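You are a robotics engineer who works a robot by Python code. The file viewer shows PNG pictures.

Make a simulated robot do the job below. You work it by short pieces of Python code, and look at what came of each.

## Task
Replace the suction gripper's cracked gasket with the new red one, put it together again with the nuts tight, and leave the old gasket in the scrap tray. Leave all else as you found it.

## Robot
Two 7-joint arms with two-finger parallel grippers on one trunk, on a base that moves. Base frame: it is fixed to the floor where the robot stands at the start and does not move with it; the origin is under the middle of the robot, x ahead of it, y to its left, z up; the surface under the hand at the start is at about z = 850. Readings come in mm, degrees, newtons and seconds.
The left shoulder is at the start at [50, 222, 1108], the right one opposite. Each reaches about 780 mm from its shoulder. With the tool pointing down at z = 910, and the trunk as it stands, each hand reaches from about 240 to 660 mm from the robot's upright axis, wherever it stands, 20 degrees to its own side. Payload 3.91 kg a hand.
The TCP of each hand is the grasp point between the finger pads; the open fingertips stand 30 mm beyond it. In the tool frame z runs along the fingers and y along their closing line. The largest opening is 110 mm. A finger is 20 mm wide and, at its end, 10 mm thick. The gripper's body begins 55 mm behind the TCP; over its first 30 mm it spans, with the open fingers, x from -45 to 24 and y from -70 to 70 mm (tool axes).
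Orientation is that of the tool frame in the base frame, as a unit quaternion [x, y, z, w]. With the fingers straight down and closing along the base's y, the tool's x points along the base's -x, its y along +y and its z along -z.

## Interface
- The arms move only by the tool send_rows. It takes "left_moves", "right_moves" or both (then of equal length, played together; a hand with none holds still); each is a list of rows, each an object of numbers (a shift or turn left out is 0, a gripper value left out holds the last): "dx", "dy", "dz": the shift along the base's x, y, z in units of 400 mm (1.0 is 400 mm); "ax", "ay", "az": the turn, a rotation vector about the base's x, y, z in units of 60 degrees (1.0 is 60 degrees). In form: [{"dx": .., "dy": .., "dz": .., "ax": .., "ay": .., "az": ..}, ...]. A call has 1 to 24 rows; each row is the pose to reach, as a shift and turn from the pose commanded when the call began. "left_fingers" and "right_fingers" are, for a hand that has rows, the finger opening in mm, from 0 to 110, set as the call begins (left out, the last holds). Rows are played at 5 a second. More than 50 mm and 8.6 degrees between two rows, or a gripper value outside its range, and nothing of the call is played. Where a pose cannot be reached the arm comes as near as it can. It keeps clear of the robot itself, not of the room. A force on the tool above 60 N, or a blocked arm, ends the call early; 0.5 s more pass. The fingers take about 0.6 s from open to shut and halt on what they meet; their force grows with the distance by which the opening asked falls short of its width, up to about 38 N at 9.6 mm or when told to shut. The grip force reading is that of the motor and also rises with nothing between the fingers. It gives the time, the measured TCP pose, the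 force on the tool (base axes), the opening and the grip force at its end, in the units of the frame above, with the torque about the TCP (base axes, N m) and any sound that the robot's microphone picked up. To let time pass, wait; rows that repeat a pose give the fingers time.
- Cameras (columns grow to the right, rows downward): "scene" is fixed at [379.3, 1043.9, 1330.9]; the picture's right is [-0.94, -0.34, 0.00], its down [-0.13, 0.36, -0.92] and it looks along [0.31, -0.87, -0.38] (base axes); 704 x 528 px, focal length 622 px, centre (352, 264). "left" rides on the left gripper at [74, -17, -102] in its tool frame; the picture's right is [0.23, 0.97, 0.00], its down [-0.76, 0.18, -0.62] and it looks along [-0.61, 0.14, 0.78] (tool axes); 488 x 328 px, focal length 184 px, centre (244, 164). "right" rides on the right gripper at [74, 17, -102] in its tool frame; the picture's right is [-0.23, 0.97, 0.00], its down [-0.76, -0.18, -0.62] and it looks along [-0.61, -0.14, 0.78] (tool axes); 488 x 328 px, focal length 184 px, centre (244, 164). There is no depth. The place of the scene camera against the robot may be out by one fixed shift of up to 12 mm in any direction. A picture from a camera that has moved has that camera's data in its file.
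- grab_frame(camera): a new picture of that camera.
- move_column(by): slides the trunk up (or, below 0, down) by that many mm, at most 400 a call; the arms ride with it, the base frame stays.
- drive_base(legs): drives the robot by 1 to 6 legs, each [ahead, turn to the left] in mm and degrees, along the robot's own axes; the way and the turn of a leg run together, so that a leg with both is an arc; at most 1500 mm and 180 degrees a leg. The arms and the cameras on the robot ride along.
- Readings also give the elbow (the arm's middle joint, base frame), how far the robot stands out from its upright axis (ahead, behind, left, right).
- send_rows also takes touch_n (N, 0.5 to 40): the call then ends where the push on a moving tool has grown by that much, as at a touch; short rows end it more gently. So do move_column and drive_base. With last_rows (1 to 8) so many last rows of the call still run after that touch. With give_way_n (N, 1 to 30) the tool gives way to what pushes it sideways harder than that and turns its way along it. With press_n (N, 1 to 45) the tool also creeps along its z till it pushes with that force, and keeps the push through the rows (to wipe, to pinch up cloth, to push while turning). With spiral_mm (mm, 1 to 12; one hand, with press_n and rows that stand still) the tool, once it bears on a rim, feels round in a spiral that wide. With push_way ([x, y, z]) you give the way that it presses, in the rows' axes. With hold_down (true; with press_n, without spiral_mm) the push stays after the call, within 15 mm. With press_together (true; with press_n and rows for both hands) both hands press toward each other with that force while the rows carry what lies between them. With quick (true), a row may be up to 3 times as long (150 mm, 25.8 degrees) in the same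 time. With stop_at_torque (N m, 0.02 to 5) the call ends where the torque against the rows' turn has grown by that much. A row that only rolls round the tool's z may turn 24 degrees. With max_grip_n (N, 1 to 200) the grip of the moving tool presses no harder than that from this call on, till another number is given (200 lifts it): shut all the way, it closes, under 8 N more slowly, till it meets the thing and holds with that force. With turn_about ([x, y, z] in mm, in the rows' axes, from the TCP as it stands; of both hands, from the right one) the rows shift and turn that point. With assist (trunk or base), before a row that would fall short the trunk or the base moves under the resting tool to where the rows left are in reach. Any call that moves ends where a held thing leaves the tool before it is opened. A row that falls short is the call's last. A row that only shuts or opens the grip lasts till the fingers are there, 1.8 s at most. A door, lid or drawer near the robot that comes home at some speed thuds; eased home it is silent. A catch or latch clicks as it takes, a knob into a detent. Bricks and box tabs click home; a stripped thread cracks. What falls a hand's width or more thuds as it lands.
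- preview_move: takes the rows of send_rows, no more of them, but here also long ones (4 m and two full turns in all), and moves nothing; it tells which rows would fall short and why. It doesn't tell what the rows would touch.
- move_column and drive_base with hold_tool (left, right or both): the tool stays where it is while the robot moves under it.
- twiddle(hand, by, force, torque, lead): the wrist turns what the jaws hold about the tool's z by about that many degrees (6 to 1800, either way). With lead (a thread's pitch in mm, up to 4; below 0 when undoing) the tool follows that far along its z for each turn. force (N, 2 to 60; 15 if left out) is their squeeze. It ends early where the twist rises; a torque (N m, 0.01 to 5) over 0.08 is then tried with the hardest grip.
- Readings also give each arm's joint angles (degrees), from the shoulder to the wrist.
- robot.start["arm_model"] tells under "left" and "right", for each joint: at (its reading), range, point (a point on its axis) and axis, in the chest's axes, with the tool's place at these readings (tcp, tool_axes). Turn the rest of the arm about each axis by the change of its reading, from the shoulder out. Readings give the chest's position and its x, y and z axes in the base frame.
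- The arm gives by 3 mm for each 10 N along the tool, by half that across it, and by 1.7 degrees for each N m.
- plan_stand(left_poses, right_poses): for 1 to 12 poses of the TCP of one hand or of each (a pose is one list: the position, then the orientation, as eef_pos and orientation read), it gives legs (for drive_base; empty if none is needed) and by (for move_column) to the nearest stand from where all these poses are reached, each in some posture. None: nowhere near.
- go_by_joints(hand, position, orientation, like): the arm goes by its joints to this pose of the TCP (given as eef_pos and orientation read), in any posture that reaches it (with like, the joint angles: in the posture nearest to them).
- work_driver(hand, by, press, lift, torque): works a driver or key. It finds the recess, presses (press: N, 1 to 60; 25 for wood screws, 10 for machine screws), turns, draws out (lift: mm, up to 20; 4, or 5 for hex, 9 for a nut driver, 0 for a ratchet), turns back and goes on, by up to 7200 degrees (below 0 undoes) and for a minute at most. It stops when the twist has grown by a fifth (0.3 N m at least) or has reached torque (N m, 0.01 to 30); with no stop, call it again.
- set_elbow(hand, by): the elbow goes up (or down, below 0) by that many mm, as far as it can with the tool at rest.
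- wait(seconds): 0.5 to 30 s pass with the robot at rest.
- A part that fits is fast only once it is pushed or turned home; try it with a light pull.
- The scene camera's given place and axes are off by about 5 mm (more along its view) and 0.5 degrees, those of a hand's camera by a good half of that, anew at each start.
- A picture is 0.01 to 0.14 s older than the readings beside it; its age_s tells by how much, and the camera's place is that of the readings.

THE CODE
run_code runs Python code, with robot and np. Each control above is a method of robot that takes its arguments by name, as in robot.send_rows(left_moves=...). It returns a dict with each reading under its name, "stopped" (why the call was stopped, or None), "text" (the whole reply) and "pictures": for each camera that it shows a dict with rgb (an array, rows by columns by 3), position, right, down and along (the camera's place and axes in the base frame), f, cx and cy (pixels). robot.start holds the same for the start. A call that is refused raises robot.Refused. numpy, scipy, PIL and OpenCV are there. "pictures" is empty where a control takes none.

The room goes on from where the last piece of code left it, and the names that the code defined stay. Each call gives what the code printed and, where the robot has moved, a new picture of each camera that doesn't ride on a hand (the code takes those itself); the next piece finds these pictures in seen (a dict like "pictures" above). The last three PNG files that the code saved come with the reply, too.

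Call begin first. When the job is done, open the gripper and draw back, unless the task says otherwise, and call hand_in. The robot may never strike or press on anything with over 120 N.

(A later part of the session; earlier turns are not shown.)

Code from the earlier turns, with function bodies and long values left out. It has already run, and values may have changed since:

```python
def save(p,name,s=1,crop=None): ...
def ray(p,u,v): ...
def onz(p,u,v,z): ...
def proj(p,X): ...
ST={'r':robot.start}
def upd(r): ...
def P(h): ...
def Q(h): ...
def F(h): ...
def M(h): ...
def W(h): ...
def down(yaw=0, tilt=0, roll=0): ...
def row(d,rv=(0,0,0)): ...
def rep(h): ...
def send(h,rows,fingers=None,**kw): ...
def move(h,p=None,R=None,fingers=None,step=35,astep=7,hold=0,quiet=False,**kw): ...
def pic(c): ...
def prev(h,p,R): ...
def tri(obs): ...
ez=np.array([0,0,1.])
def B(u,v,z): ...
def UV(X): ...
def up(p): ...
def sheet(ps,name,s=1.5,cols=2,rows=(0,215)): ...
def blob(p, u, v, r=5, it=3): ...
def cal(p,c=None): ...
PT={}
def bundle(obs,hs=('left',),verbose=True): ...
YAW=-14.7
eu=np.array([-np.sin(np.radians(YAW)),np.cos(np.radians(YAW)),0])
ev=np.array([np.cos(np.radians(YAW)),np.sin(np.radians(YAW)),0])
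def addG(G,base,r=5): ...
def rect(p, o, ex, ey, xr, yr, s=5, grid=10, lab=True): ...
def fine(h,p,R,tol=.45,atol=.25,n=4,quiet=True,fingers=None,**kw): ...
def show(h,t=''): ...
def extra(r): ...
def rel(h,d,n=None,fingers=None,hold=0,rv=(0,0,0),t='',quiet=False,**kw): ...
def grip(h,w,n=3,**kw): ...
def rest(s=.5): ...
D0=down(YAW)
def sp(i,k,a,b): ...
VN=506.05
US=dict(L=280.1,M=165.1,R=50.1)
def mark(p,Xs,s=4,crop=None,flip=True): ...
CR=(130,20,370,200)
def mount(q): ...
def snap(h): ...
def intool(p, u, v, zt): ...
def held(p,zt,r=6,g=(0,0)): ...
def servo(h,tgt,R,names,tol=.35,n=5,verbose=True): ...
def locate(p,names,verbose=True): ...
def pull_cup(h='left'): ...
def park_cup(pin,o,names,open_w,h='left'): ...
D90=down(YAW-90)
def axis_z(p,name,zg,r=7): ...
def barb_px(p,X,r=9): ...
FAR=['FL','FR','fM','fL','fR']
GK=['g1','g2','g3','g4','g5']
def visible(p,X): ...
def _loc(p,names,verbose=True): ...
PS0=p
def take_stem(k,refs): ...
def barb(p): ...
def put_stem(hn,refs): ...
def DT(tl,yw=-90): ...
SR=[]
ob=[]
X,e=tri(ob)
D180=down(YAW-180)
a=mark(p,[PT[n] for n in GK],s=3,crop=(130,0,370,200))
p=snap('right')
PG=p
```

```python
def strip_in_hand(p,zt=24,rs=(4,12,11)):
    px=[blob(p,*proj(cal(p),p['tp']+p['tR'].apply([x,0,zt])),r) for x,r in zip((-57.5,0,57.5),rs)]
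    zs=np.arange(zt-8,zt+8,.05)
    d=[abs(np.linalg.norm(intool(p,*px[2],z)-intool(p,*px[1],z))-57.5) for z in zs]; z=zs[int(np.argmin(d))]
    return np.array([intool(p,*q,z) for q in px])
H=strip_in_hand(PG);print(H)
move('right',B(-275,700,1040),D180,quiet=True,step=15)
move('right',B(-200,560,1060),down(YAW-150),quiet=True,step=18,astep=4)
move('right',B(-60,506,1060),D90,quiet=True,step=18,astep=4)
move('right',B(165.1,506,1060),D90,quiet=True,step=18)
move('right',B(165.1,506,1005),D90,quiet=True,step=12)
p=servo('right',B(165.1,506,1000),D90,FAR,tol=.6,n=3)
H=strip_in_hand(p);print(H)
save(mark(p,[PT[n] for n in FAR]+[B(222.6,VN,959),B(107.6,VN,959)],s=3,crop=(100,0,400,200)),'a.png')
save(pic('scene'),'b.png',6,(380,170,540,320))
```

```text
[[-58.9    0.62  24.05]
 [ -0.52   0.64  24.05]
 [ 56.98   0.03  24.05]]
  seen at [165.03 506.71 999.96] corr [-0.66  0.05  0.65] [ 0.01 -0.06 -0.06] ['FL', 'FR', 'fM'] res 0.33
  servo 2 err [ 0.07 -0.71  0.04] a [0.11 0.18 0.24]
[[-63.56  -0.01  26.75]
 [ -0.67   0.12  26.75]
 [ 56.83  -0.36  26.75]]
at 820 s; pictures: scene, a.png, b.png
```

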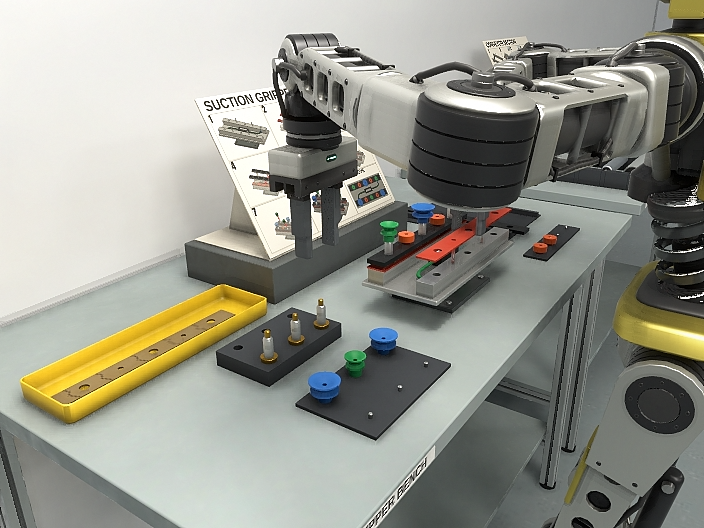

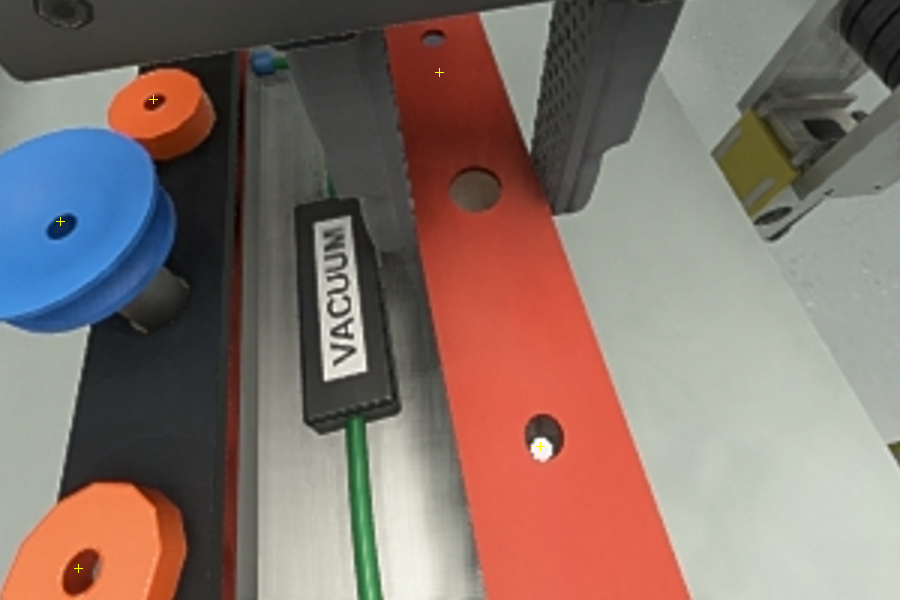

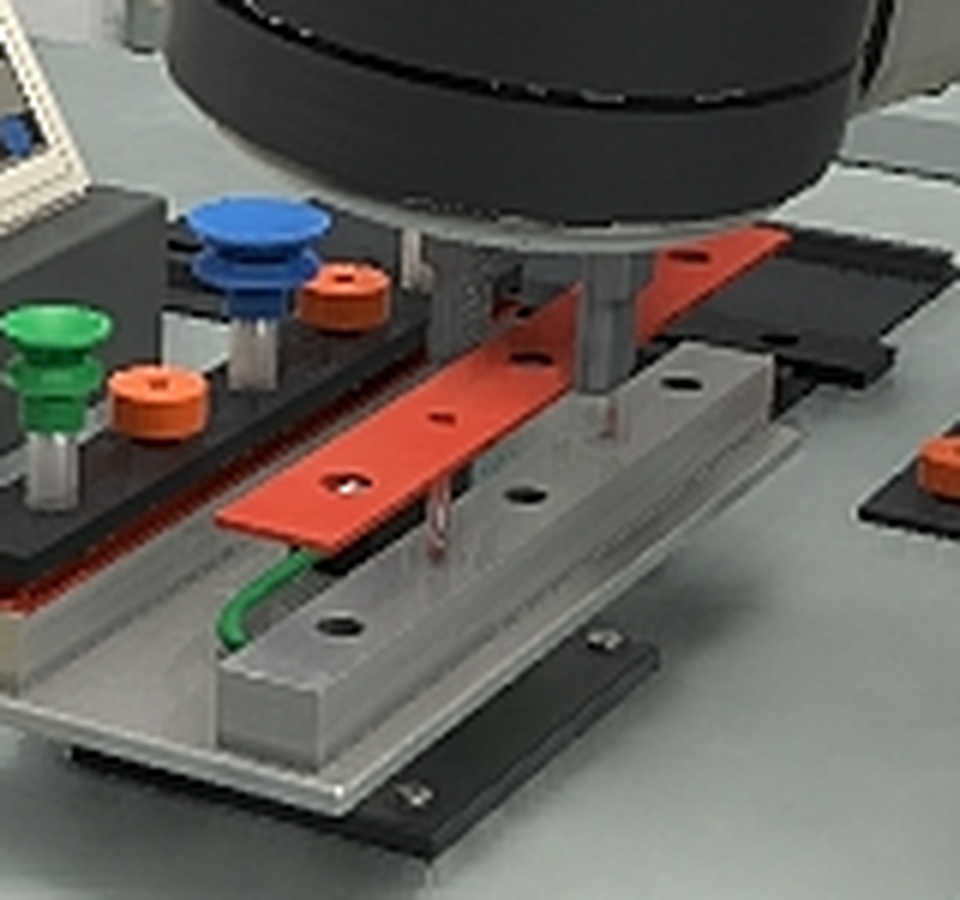

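```python
DG=down(YAW-90.35)
rel('right',(0.3,-.6,-9),n=5)
p=servo('right',B(165.6,505.6,989),DG,FAR,tol=.45,n=5)
def both(p,zt,xs=(57.5,-57.5),s=14):
    # plan views round the two small holes, in the tool frame
    q=dict(p); ims=[]
    for x in xs:
        ims.append(rect(q,p['tp']+p['tR'].apply([x,0,zt]),-p['tR'].apply([1,0,0]),p['tR'].apply([0,1,0]),(-20,20),(-20,20),s,grid=5))
    return np.hstack(ims)
save(both(p,24.05),'a.png');show('right')
```

```text
right uvz [165.71 506.32 991.6 ] ypr [-90.25   0.02   0.16] F [ 0.41 -0.42 -0.8 ] M [-0.    0.02  0.  ] w 33.6 gf 22.9 stop None
  seen at [165.8  505.31 988.05] corr [-0.2  -1.35  0.07] [ 0.02 -0.03 -0.07] ['FL', 'fM'] res 0.2
  servo 2 err [-0.2   0.29  0.95] a [ 0.05  0.16 -0.11]
 right uvz [166.55 506.   988.  ] ypr [-90.25   0.02   0.16] F [ 0.37  0.63 -0.5 ] M [-0.02  0.01  0.02] w 33.6 gf 23.2 stop None
at 824 s; pictures: scene, a.png
```

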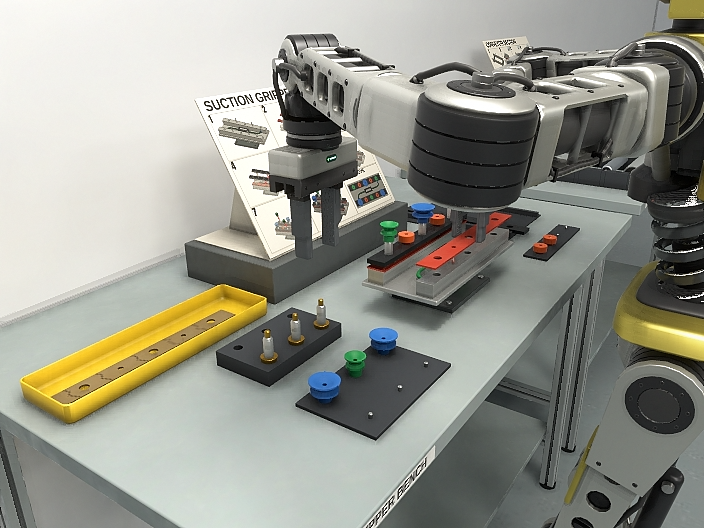

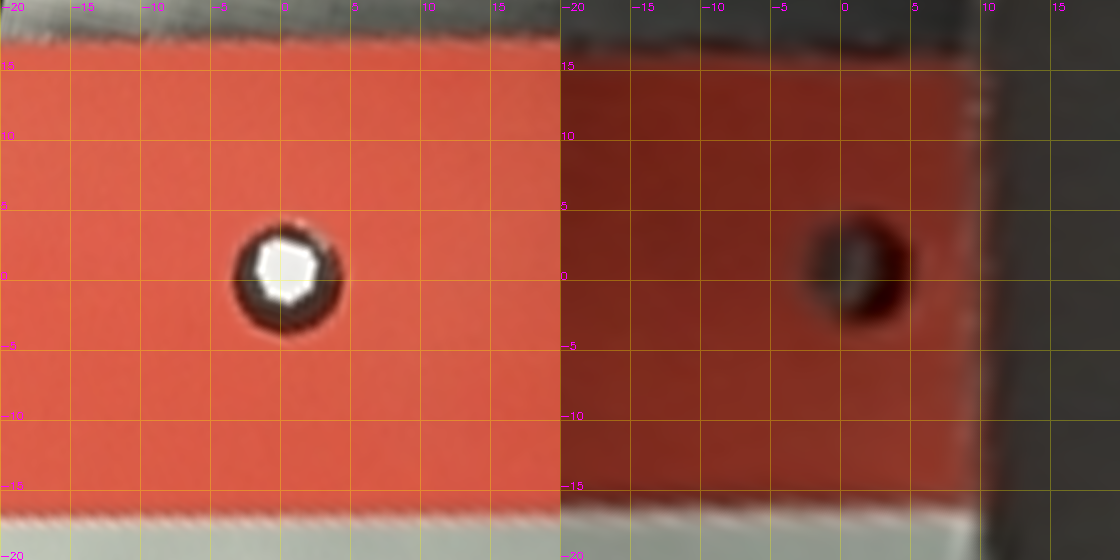

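```python
r=rel('right',(-.6,0,-7),n=10,touch_n=2,hold=1)
p=snap('right');locate(p,FAR);a=both(p,24.05)
if not r['stopped']:
    r=rel('right',(0,0,-9),n=10,touch_n=2,hold=1)
p=snap('right');locate(p,FAR)
save(np.vstack([a,both(p,24.05)]),'a.png')
save(pic('scene'),'b.png',6,(380,190,540,320))
```

```text
right uvz [166.57 505.27 981.7 ] ypr [-90.25   0.02   0.16] F [-1.24  1.57 -0.6 ] M [ 0.01 -0.03  0.01] w 33.6 gf 22.7 stop None
  seen at [165.09 504.53 981.8 ] corr [-0.83 -1.08  0.1 ] [ 0.02 -0.03 -0.14] ['FL', 'fM'] res 0.18
 right uvz [166.3  505.03 974.2 ] ypr [-90.25   0.02   0.16] F [-0.59 -0.26 -0.6 ] M [-0.03  0.02  0.03] w 33.6 gf 23.0 stop None
  seen at [165.11 504.63 974.29] corr [-0.81 -1.44 -0.03] [ 0.   -0.   -0.03] ['fM'] res 0.03
at 829 s; pictures: scene, a.png, b.png
```

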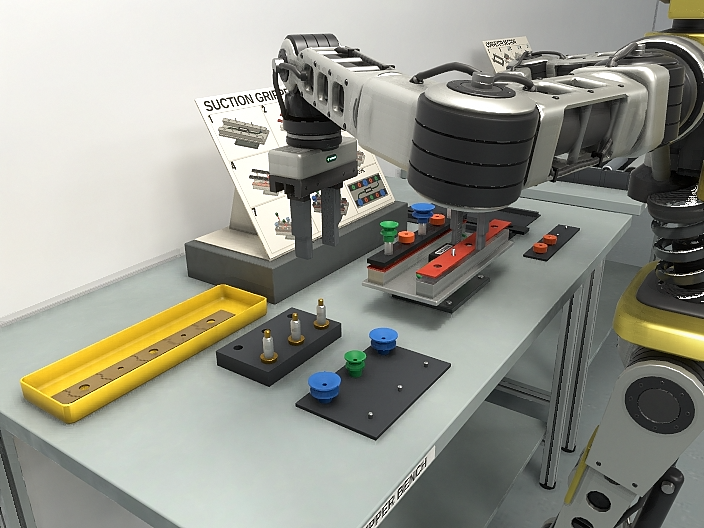

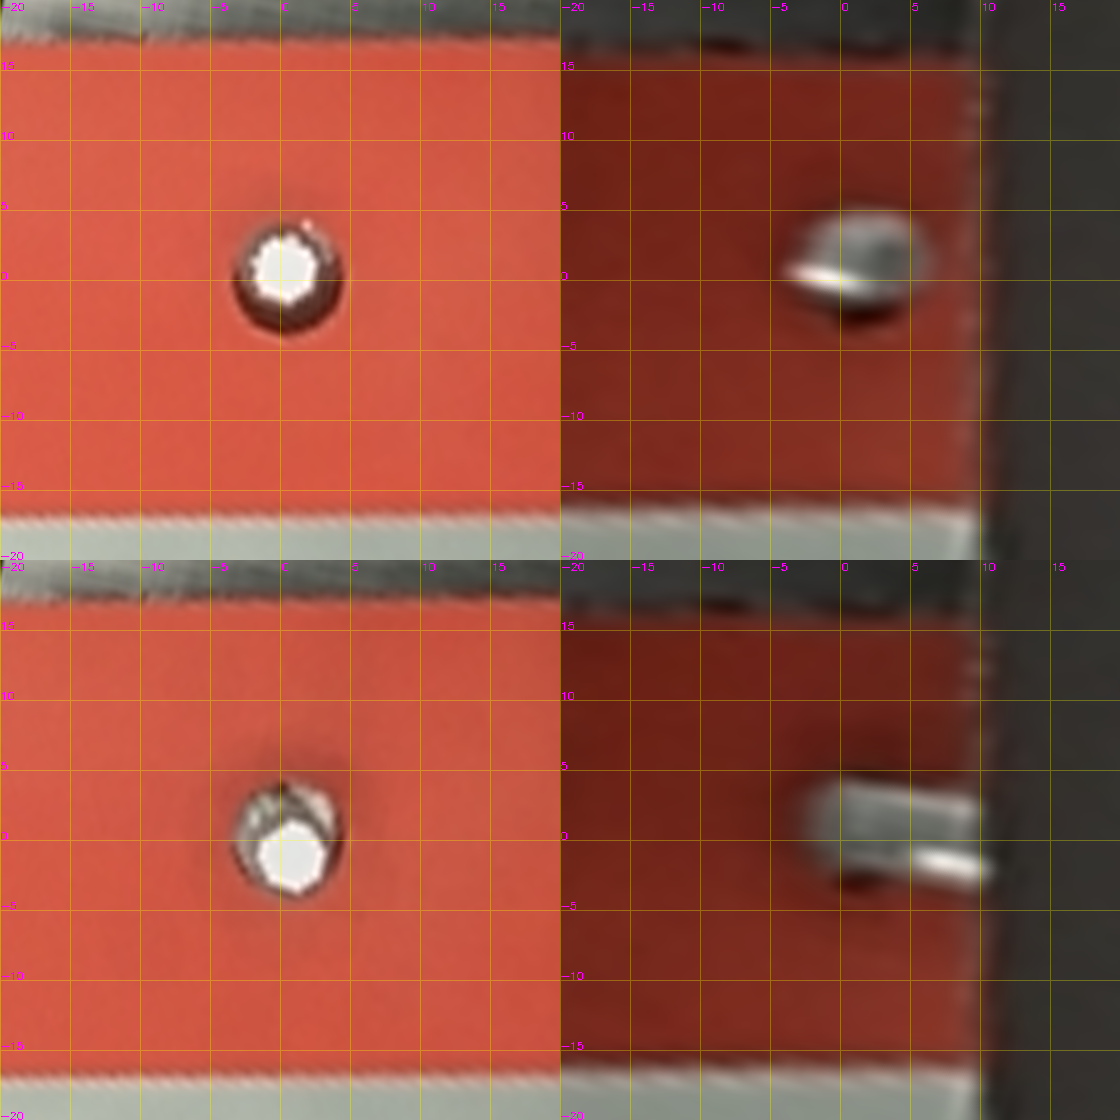

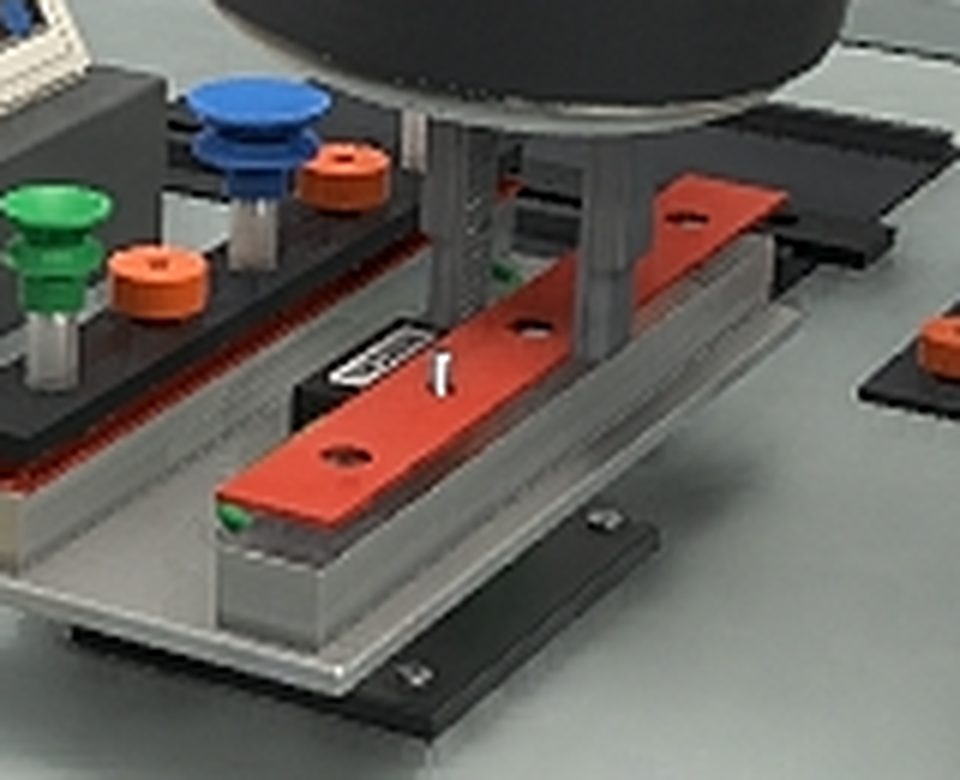

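```python
r=rel('right',(.4,.8,-7),n=7,touch_n=3,hold=1)
p=servo('right',B(165.6,505.6,966),DG,['FL','fM'],tol=.35,n=4)
r=rel('right',(0,0,-8),n=12,touch_n=3)
p=snap('right');locate(p,['FL','fM'])
save(both(p,24.05,xs=(57.5,0)),'a.png')
```

```text
right uvz [165.69 507.05 965.8 ] ypr [-90.25   0.02   0.16] F [ 0.76  0.52 -0.1 ] M [-0.01  0.03  0.  ] w 33.6 gf 22.5 stop None
  seen at [167.99 506.75 966.73] corr [0. 0. 0.] [0. 0. 0.] [] res None
  servo 3 err [-2.39 -1.15 -0.73] a [ 0.06  0.17 -0.08]
 right uvz [167.55 503.88 962.7 ] ypr [-90.25   0.02   0.16] F [ 1.58  0.52 -0.1 ] M [0.01 0.02 0.02] w 33.6 gf 22.9 stop stopped in row 9 (right hand): the force on the tool changed by as much as was asked; the commanded pose now lies on the row's line, as far along as the tool got
  >> stopped in row 9 (right hand): the force on the tool changed by as much as was asked; the commanded pose now lies on the row's line, as far along as the tool got
  seen at [166.56 505.23 962.19] corr [-0.61  0.71  0.21] [ 0.01 -0.01 -0.05] ['FL'] res 0.04
at 836 s; pictures: scene, a.png
```

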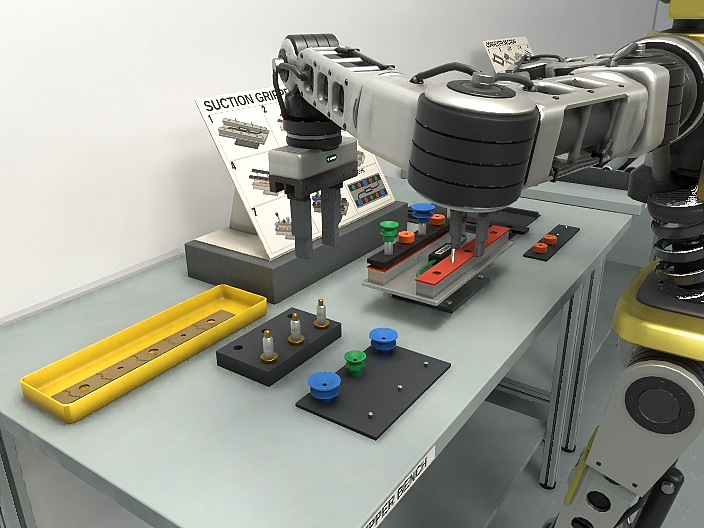

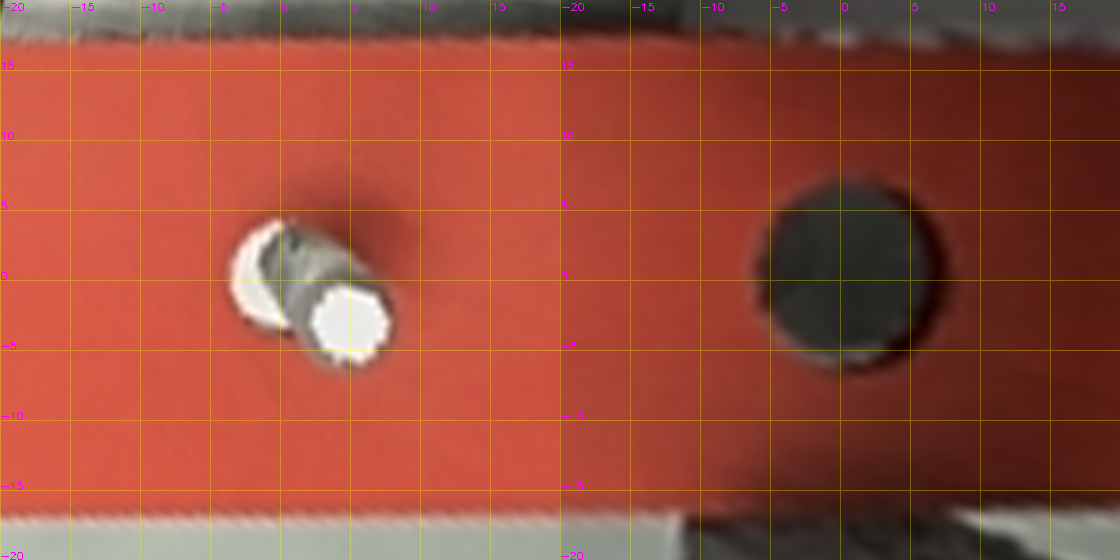

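```python
for i in range(4):
    rest();p=snap('right');X=UV(locate(p,['FL']))
    e=np.array([165.6,505.6])-X[:2]
    if np.abs(e).max()<.4: break
    rel('right',(e[0]*.8,e[1]*.8,0),n=1,hold=2)
save(both(p,24.05,xs=(57.5,0)),'a.png')
```

```text
seen at [166.55 505.22 962.19] corr [-0.61  0.75  0.22] [ 0.01 -0.01 -0.05] ['FL'] res 0.04
 right uvz [167.39 506.81 962.4 ] ypr [-90.25   0.02   0.16] F [-0.24  0.27  0.5 ] M [ 0.06  0.04 -0.02] w 33.6 gf 22.8 stop None
  seen at [166.86 506.87 962.26] corr [0. 0. 0.] [0. 0. 0.] [] res None
 right uvz [165.07 505.46 961.6 ] ypr [-90.25   0.02   0.16] F [ 0.51 -0.03 -0.4 ] M [0.01 0.03 0.01] w 33.6 gf 23.0 stop None
  seen at [164.78 506.2  961.65] corr [0. 0. 0.] [0. 0. 0.] [] res None
 right uvz [166.22 504.33 961.7 ] ypr [-90.25   0.02   0.16] F [ 0.1  -0.03 -0.5 ] M [-0.01  0.02  0.02] w 33.6 gf 22.9 stop None
  seen at [165.65 504.72 961.57] corr [0. 0. 0.] [0. 0. 0.] [] res None
 right uvz [166.22 504.33 961.7 ] ypr [-90.25   0.02   0.16] F [ 0.19 -0.05  0.3 ] M [ 0.01  0.01 -0.01] w 33.6 gf 23.3 stop None
at 841 s; pictures: scene, a.png
```

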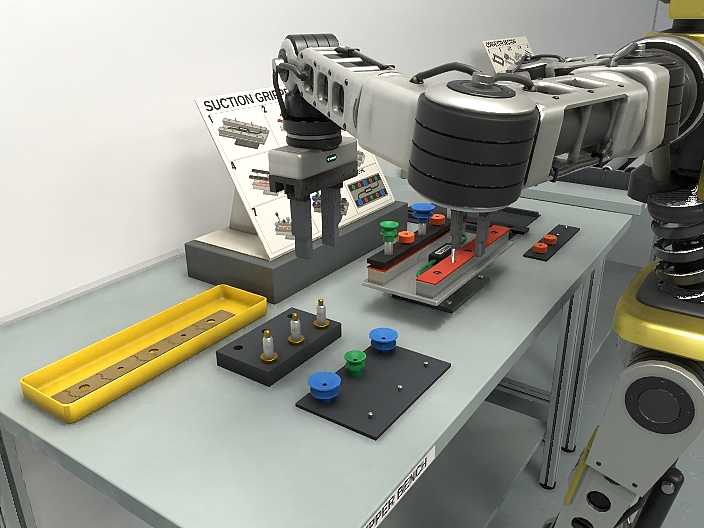

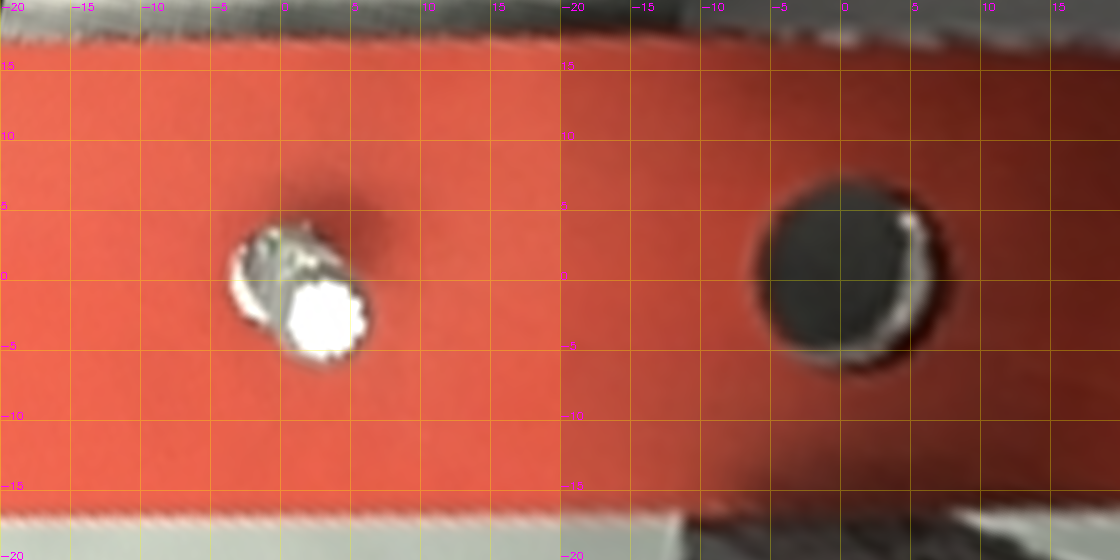

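```python
grip('right',43)
rel('right',(0,0,50),n=6)
ims=[]
for (u,v) in [(205,490),(90,490),(-24,490)]:
    move('right',B(u,v,1045),D90,quiet=True,hold=1);rest();q=snap('right');locate(q,FAR)
    q2=dict(q);q2.update({k:q['fix'][k] for k in('position','right','down','along')});q2['h']='scene'
    uc=round((u+75-50.1)/115)*115+50.1
    ims.append(rect(q2,B(uc,VN,938.5),-eu,ev,(-22,22),(-22,22),10,grid=5))
save(np.hstack(ims),'a.png')
move('right',B(-200,520,1060),down(YAW-45),quiet=True)
```

```text
grip right uvz [166.22 504.33 961.7 ] ypr [-90.25   0.02   0.16] F [-0.32 -0.43  0.4 ] M [-0.02 -0.03 -0.01] w 43.5 gf 0.0 stop None
 right uvz [ 166.11  503.53 1011.8 ] ypr [-90.25   0.11   0.23] F [ 0.07 -0.12 -1.  ] M [ 0.   -0.03  0.  ] w 43.5 gf 0.0 stop None
  seen at [ 203.25  490.89 1044.67] corr [-0.96 -0.36  0.26] [-0.02 -0.01 -0.03] ['FL', 'FR', 'fM'] res 0.26
  seen at [  88.84  490.25 1044.46] corr [-0.56 -1.18 -0.11] [-0.    0.02 -0.03] ['FR', 'fR'] res 0.06
  seen at [ -24.55  489.57 1046.21] corr [0. 0. 0.] [0. 0. 0.] [] res None
at 851 s; pictures: scene, a.png
```

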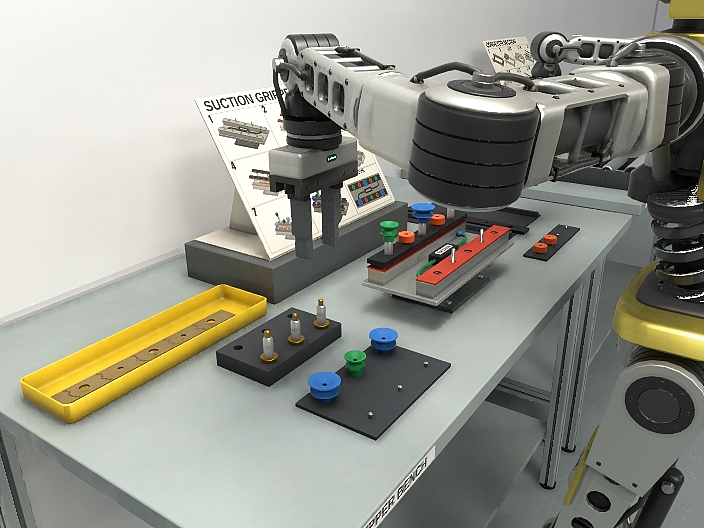

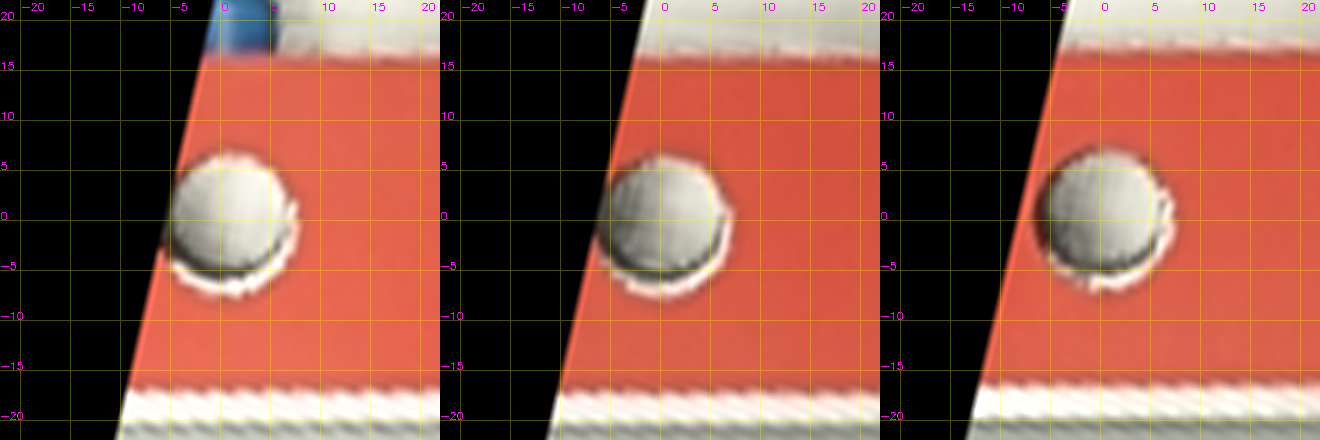

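```python
for k in 'LMR': PT['s'+k]=B(US[k]-.6,VN-.5,938)
def fetch_stem(hn,refs):
    T=PT[hn]*[1,1,0]
    move('left',B(*UV(P('left'))[:2],1065),D0,quiet=True)
    move('left',T+ez*1065,D0,quiet=True,fingers=30); move('left',T+ez*965,D0,quiet=True)
    p=servo('left',T+ez*962,D0,refs,tol=.8,n=3)
    r=rel('left',(0,0,-43),n=10,touch_n=4); assert not r['stopped']
    p=servo('left',T+ez*919,D0,refs,tol=.5,n=4)
    grip('left',0,n=4,max_grip_n=30)
    rest();p=snap('left');X=locate(p,refs)
    rel('left',(0,0,22),n=14,hold=1); rel('left',(0,0,30),n=4)
    return p,UV(PT[hn]-X)
p,off=fetch_stem('h3',['h4','h5','h6']);print(off)
move('left',B(556,621,1090),D0,quiet=True)
move('left',B(US['R'],VN,1090),D0,quiet=True)
move('left',B(US['R'],VN,1015),D0,quiet=True)
q=servo('left',B(US['R'],VN,1006),D0,FAR+['sM','sL'],tol=.5,n=4)
save(np.hstack([mark(x,[PT['sR'],PT['sM']],s=5,crop=(190,70,290,190)) for x in (PS0,p,q)]),'a.png')
```

```text
seen at [554.76 621.29 960.56] corr [ 0.91 -0.04  0.  ] [ 0.01 -0.    0.03] ['h4', 'h5', 'h6'] res 0.09
  servo 2 err [ 0.99 -0.19  1.44] a [ 0.22 -0.   -0.1 ]
 left uvz [554.19 622.03 919.6 ] ypr [ 0.11 -0.03 -0.23] F [ 0.16 -0.56  0.6 ] M [0.02 0.   0.01] w 29.3 gf 0.0 stop None
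  seen at [555.12 621.06 918.88] corr [ 0.36  0.06 -0.27] [0.02 0.   0.02] ['h4', 'h5', 'h6'] res 0.13
  servo 3 err [0.63 0.04 0.12] a [ 0.22 -0.   -0.12]
grip left uvz [554.71 621.27 918.6 ] ypr [-0.   -0.03 -0.23] F [-0.68 -0.23  0.2 ] M [-0.02  0.01 -0.02] w 13.0 gf 25.6 stop None
  seen at [555.16 621.04 919.02] corr [ 0.53  0.01 -0.24] [0.02 0.   0.03] ['h4', 'h5'] res 0.14
 left uvz [553.69 620.92 941.  ] ypr [-0.   -0.03 -0.23] F [-0.2  -0.36 -1.1 ] M [-0.02 -0.05  0.01] w 13.0 gf 26.0 stop None
 left uvz [555.69 621.84 972.1 ] ypr [ 0.11 -0.03 -0.23] F [ 0.39  0.31 -0.3 ] M [0.02 0.04 0.02] w 13.0 gf 25.1 stop None
[  0.59   0.06 -42.02]
  seen at [  50.1   507.17 1006.07] corr [-0.46  0.18 -0.73] [-0.14  0.02 -0.08] ['sM', 'sL'] res 0.35
  servo 3 err [-0.   -1.12 -0.07] a [ 0.02 -0.07 -0.05]
at 878 s; pictures: scene, a.png
```

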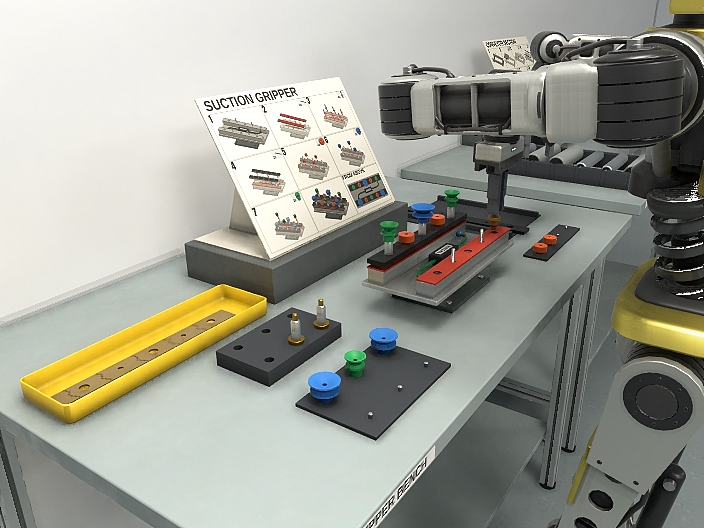

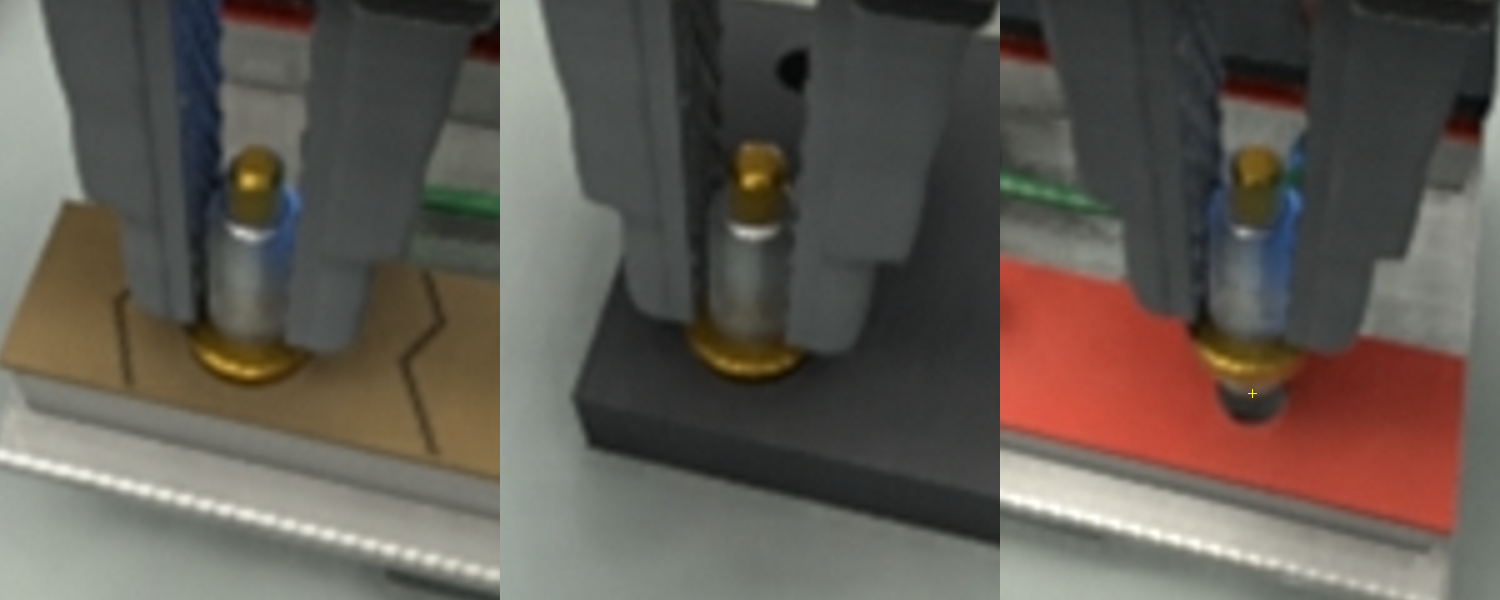

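```python
r=rel('left',(0,-1,-3),n=3,hold=1)
r=rel('left',(0,0,-28),n=24,touch_n=3)
rest();p=snap('left');locate(p,['sM','sL'])
save(mark(p,[PT['sR'],PT['sM']],s=4,crop=CR),'a.png')
```

```text
left uvz [  51.43  504.98 1003.5 ] ypr [-0.01  0.21 -0.14] F [ 0.11 -0.75 -0.3 ] M [-0.01 -0.01 -0.01] w 13.0 gf 26.2 stop None
 left uvz [ 50.89 507.29 980.5 ] ypr [-0.01  0.21 -0.14] F [-0.49 -0.7  -0.1 ] M [ 0.02 -0.04  0.02] w 13.0 gf 25.9 stop stopped in row 23 (left hand): the force on the tool changed by as much as was asked; the commanded pose now lies on the row's line, as far along as the tool got
  >> stopped in row 23 (left hand): the force on the tool changed by as much as was asked; the commanded pose now lies on the row's line, as far along as the tool got
  seen at [ 50.22 506.62 979.44] corr [-0.88  0.35 -1.  ] [-0.13  0.02 -0.1 ] ['sM', 'sL'] res 0.21
at 885 s; pictures: scene, a.png
```

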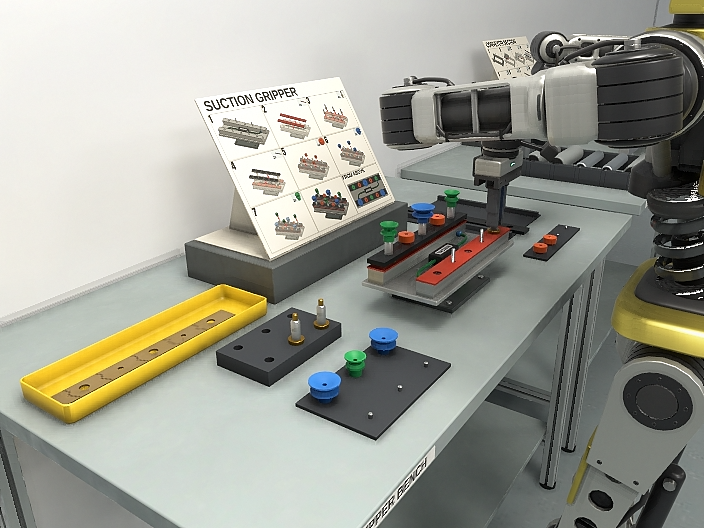

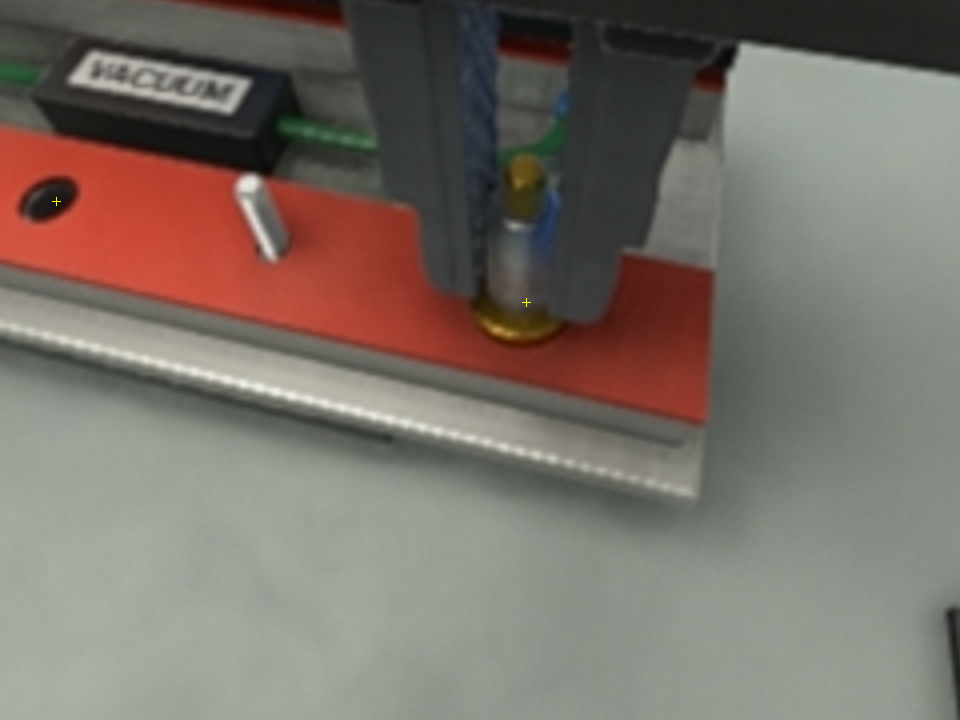

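```python
def seat_and_go():
    rel('left',(0,0,-2.5),n=3,hold=2,t='press')
    rel('left',(0,0,2),n=1,hold=1)
    grip('left',30); rel('left',(0,0,50),n=5)
def fit_stem(k,refs):
    move('left',B(*UV(P('left'))[:2],1090),D0,quiet=True)
    move('left',B(US[k],VN,1090),D0,quiet=True)
    move('left',B(US[k],VN,1015),D0,quiet=True)
    q=servo('left',B(US[k],VN,1005),D0,refs,tol=.5,n=4)
    r=rel('left',(0,0,-30),n=24,touch_n=3)
    rest();p=snap('left');locate(p,refs)
    return p
seat_and_go()
PT['sL'][2]=PT['sM'][2]=937
p,off=fetch_stem('h2',['h3','h4','h5','h6']);print(off)
q=fit_stem('M',FAR+['sL','p1','p2'])
save(np.hstack([mark(x,[PT['sM']],s=5,crop=(190,70,290,190)) for x in (PS0,p,q)]),'a.png')
```

```text
press left uvz [ 50.99 507.26 980.5 ] ypr [-0.12  0.21 -0.14] F [-1.08 -1.37  4.6 ] M [0.   0.04 0.02] w 13.0 gf 25.7 stop None
 left uvz [ 51.02 507.36 980.5 ] ypr [-0.12  0.21 -0.14] F [-1.98 -1.65  2.5 ] M [ 0.04 -0.   -0.01] w 13.0 gf 25.6 stop None
grip left uvz [ 52.38 507.42 979.5 ] ypr [-0.01  0.21 -0.14] F [-0.2  -0.77 -0.5 ] M [-0.01 -0.02  0.01] w 29.9 gf 0.1 stop None
 left uvz [  52.91  505.52 1029.7 ] ypr [-0.12  0.21 -0.14] F [-0.41  0.    0.5 ] M [-0.04 -0.01  0.  ] w 29.9 gf 0.0 stop None
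  seen at [495.61 620.57 962.94] corr [ 0.04 -1.06 -0.33] [0.01 0.02 0.03] ['h3', 'h4', 'h5'] res 0.09
  servo 1 err [ 0.04  0.73 -0.94] a [ 0.07  0.33 -0.04]
 left uvz [494.53 618.87 918.7 ] ypr [ 0.11 -0.23  0.03] F [ 0.09  1.11 -0.4 ] M [0.06 0.04 0.01] w 29.9 gf 0.1 stop None
  seen at [495.66 620.88 919.63] corr [ 0.89 -0.53 -0.21] [0.02 0.01 0.01] ['h3', 'h4', 'h5'] res 0.08
  servo 1 err [-0.01  0.42 -0.63] a [ 0.04  0.37 -0.05]
grip left uvz [495.3  622.18 919.1 ] ypr [-0.   -0.34  0.04] F [-0.93 -0.38  0.5 ] M [-0.02  0.01 -0.01] w 12.7 gf 27.0 stop None
  seen at [495.64 620.88 919.64] corr [ 0.84 -0.52 -0.2 ] [0.02 0.01 0.01] ['h3', 'h4'] res 0.08
 left uvz [495.9  621.71 941.9 ] ypr [-0.   -0.34  0.04] F [-0.72  0.4   0.1 ] M [ 0.01 -0.01 -0.01] w 12.7 gf 27.1 stop None
 left uvz [496.28 621.61 971.  ] ypr [-0.   -0.23  0.03] F [-0.3  -0.75 -1.6 ] M [-0.02  0.01  0.  ] w 12.7 gf 26.5 stop None
[  0.01   0.42 -42.64]
  seen at [ 164.96  505.92 1005.93] corr [-2.12  0.31 -0.1 ] [ 0.05  0.01 -0.05] ['sL', 'p1'] res 0.56
  servo 1 err [ 0.14  0.13 -0.93] a [-0.01  0.12 -0.09]
 left uvz [ 166.35  507.19 1000.7 ] ypr [ 0.11 -0.23  0.03] F [ 0.53 -0.35  0.2 ] M [0.02 0.03 0.  ] w 12.7 gf 27.6 stop stopped in row 6 (left hand): the force on the tool changed by as much as was asked; the commanded pose now lies on the row's line, as far along as the tool got
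  >> stopped in row 6 (left hand): the force on the tool changed by as much as was asked; the commanded pose now lies on the row's line, as far along as the tool got
  seen at [ 164.36  507.25 1001.07] corr [-2.35  0.49 -0.03] [ 0.07  0.01 -0.03] ['sL', 'p1'] res 0.73
at 914 s; pictures: scene, a.png
```

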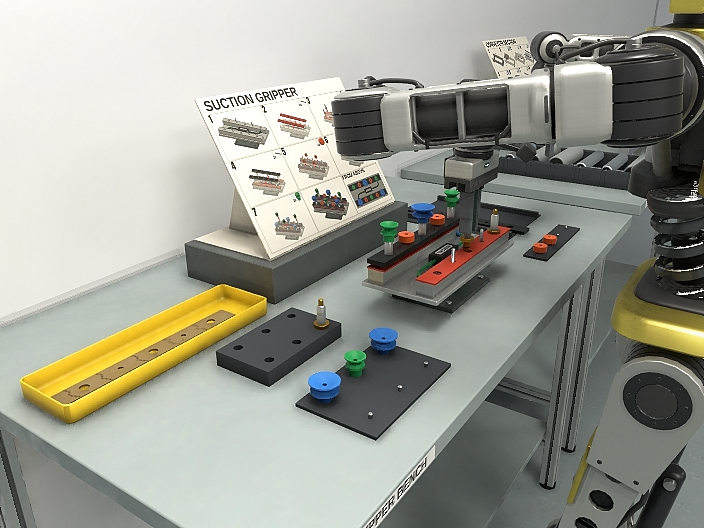

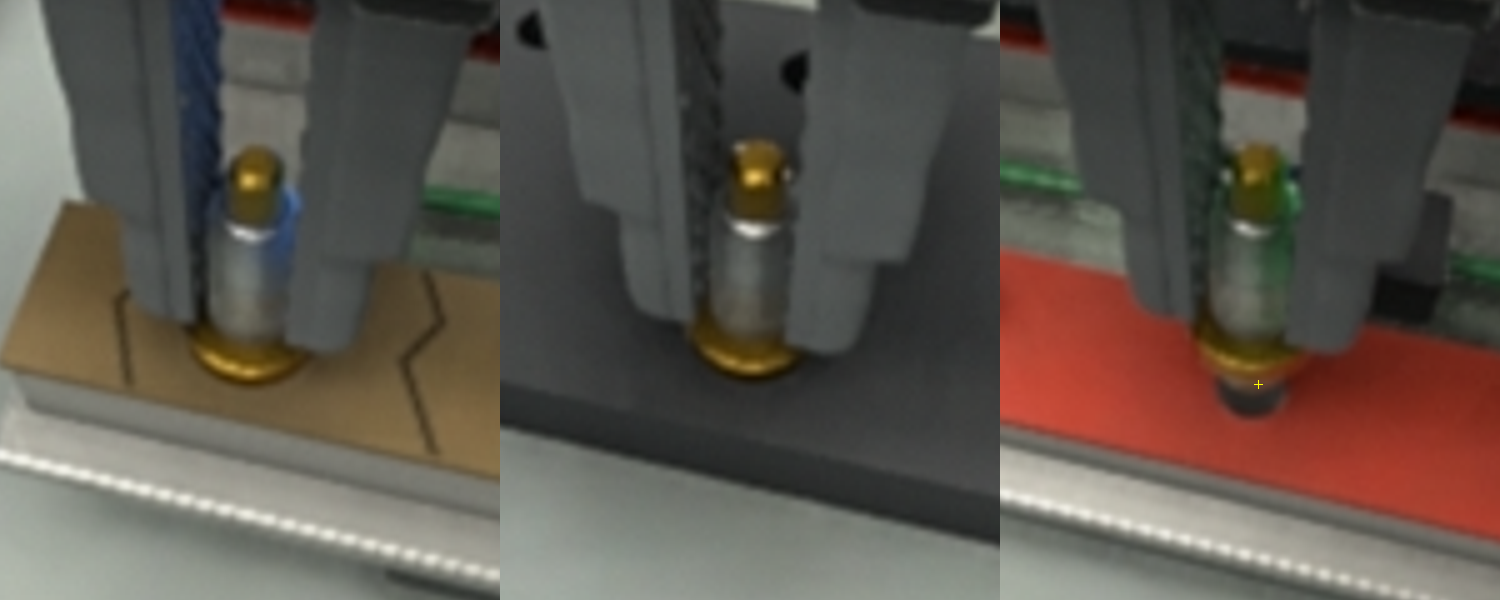

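```python
rel('left',(0,0,2),n=1);rel('left',(0.3,-1.7,0),n=1,hold=2)
rest();p=snap('left');locate(p,['p1','p2'])
r=rel('left',(0,0,-27),n=24,touch_n=3)
rest();q=snap('left');locate(q,['p1','p2'])
save(np.hstack([mark(x,[PT['sM']],s=5,crop=(190,70,290,190)) for x in (p,q)]),'a.png')
```

```text
left uvz [ 165.16  506.98 1002.6 ] ypr [ 0.11 -0.11  0.01] F [-0.44 -0.09 -0.8 ] M [-0.    0.03  0.02] w 12.7 gf 26.8 stop None
 left uvz [ 166.74  505.12 1003.2 ] ypr [ 0.11 -0.23  0.03] F [ 0.59  0.26 -0.7 ] M [ 0.05 -0.03  0.01] w 12.7 gf 26.9 stop None
  seen at [ 166.52  505.38 1002.73] corr [-0.24  0.59 -0.09] [-0.03 -0.02 -0.08] ['p1'] res 0.06
 left uvz [166.11 505.49 990.5 ] ypr [-0.   -0.27 -0.31] F [-0.02  0.32 -1.3 ] M [-0.04 -0.06  0.01] w 12.7 gf 27.0 stop stopped in row 14 (left hand): the force on the tool changed by as much as was asked; the commanded pose now lies on the row's line, as far along as the tool got
  >> stopped in row 14 (left hand): the force on the tool changed by as much as was asked; the commanded pose now lies on the row's line, as far along as the tool got
  seen at [165.87 505.86 989.64] corr [0.07 0.04 0.03] [ 0.01 -0.   -0.01] ['p1'] res 0.02
at 920 s; pictures: scene, a.png
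```

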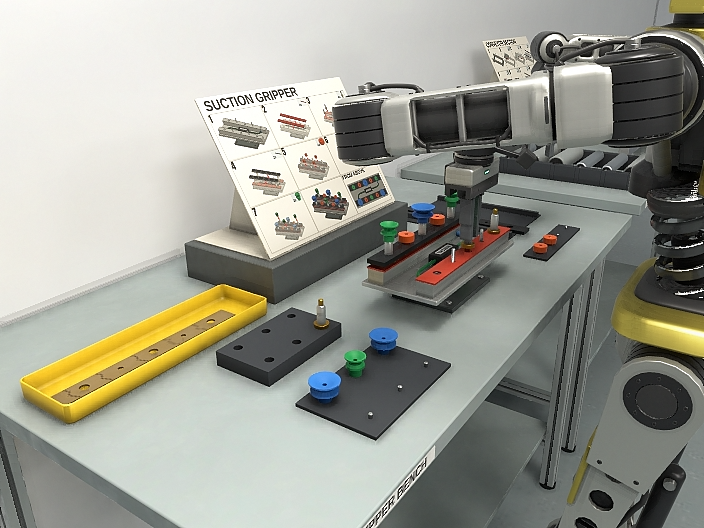

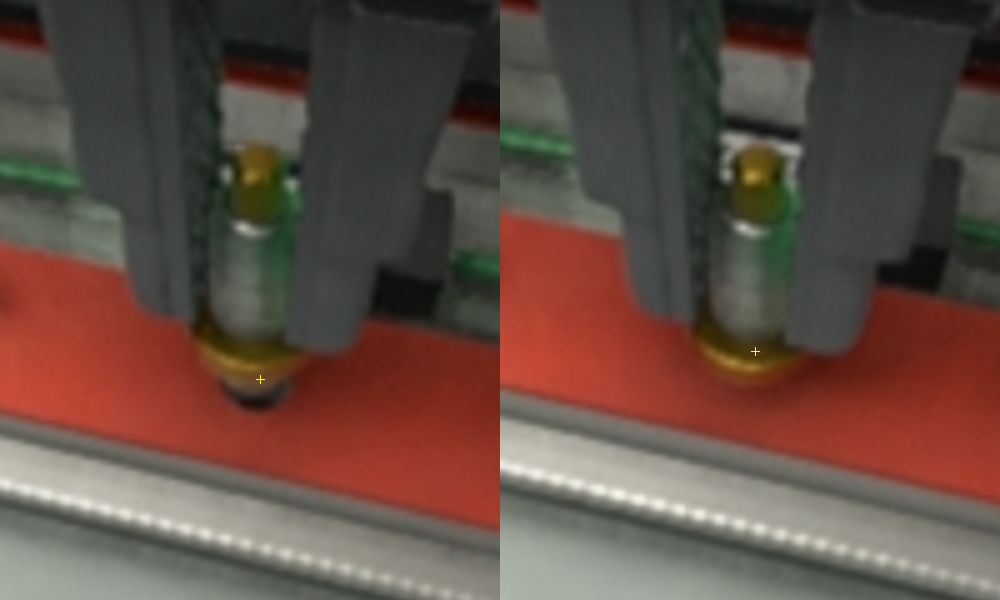

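```python
r=rel('left',(-.6,0,-13),n=13,touch_n=7)
rest();q=snap('left');locate(q,['p1','p2']);show('left')
save(mark(q,[PT['sM']],s=4,crop=CR),'a.png')
```

```text
left uvz [166.29 504.62 980.5 ] ypr [-0.    0.11 -0.01] F [ 1.02 -0.06  0.5 ] M [-0.01 -0.02 -0.02] w 12.7 gf 27.0 stop stopped in row 13 (left hand): the force on the tool changed by as much as was asked; the commanded pose now lies on the row's line, as far along as the tool got
  >> stopped in row 13 (left hand): the force on the tool changed by as much as was asked; the commanded pose now lies on the row's line, as far along as the tool got
  seen at [166.35 505.4  980.31] corr [0.13 0.14 0.06] [ 0.01 -0.01 -0.03] ['p1'] res 0.04
 left uvz [166.29 504.62 980.5 ] ypr [-0.    0.11 -0.01] F [-0.42 -0.41  0.4 ] M [-0.01 -0.02 -0.01] w 12.7 gf 26.8 stop None
at 924 s; pictures: scene, a.png
```

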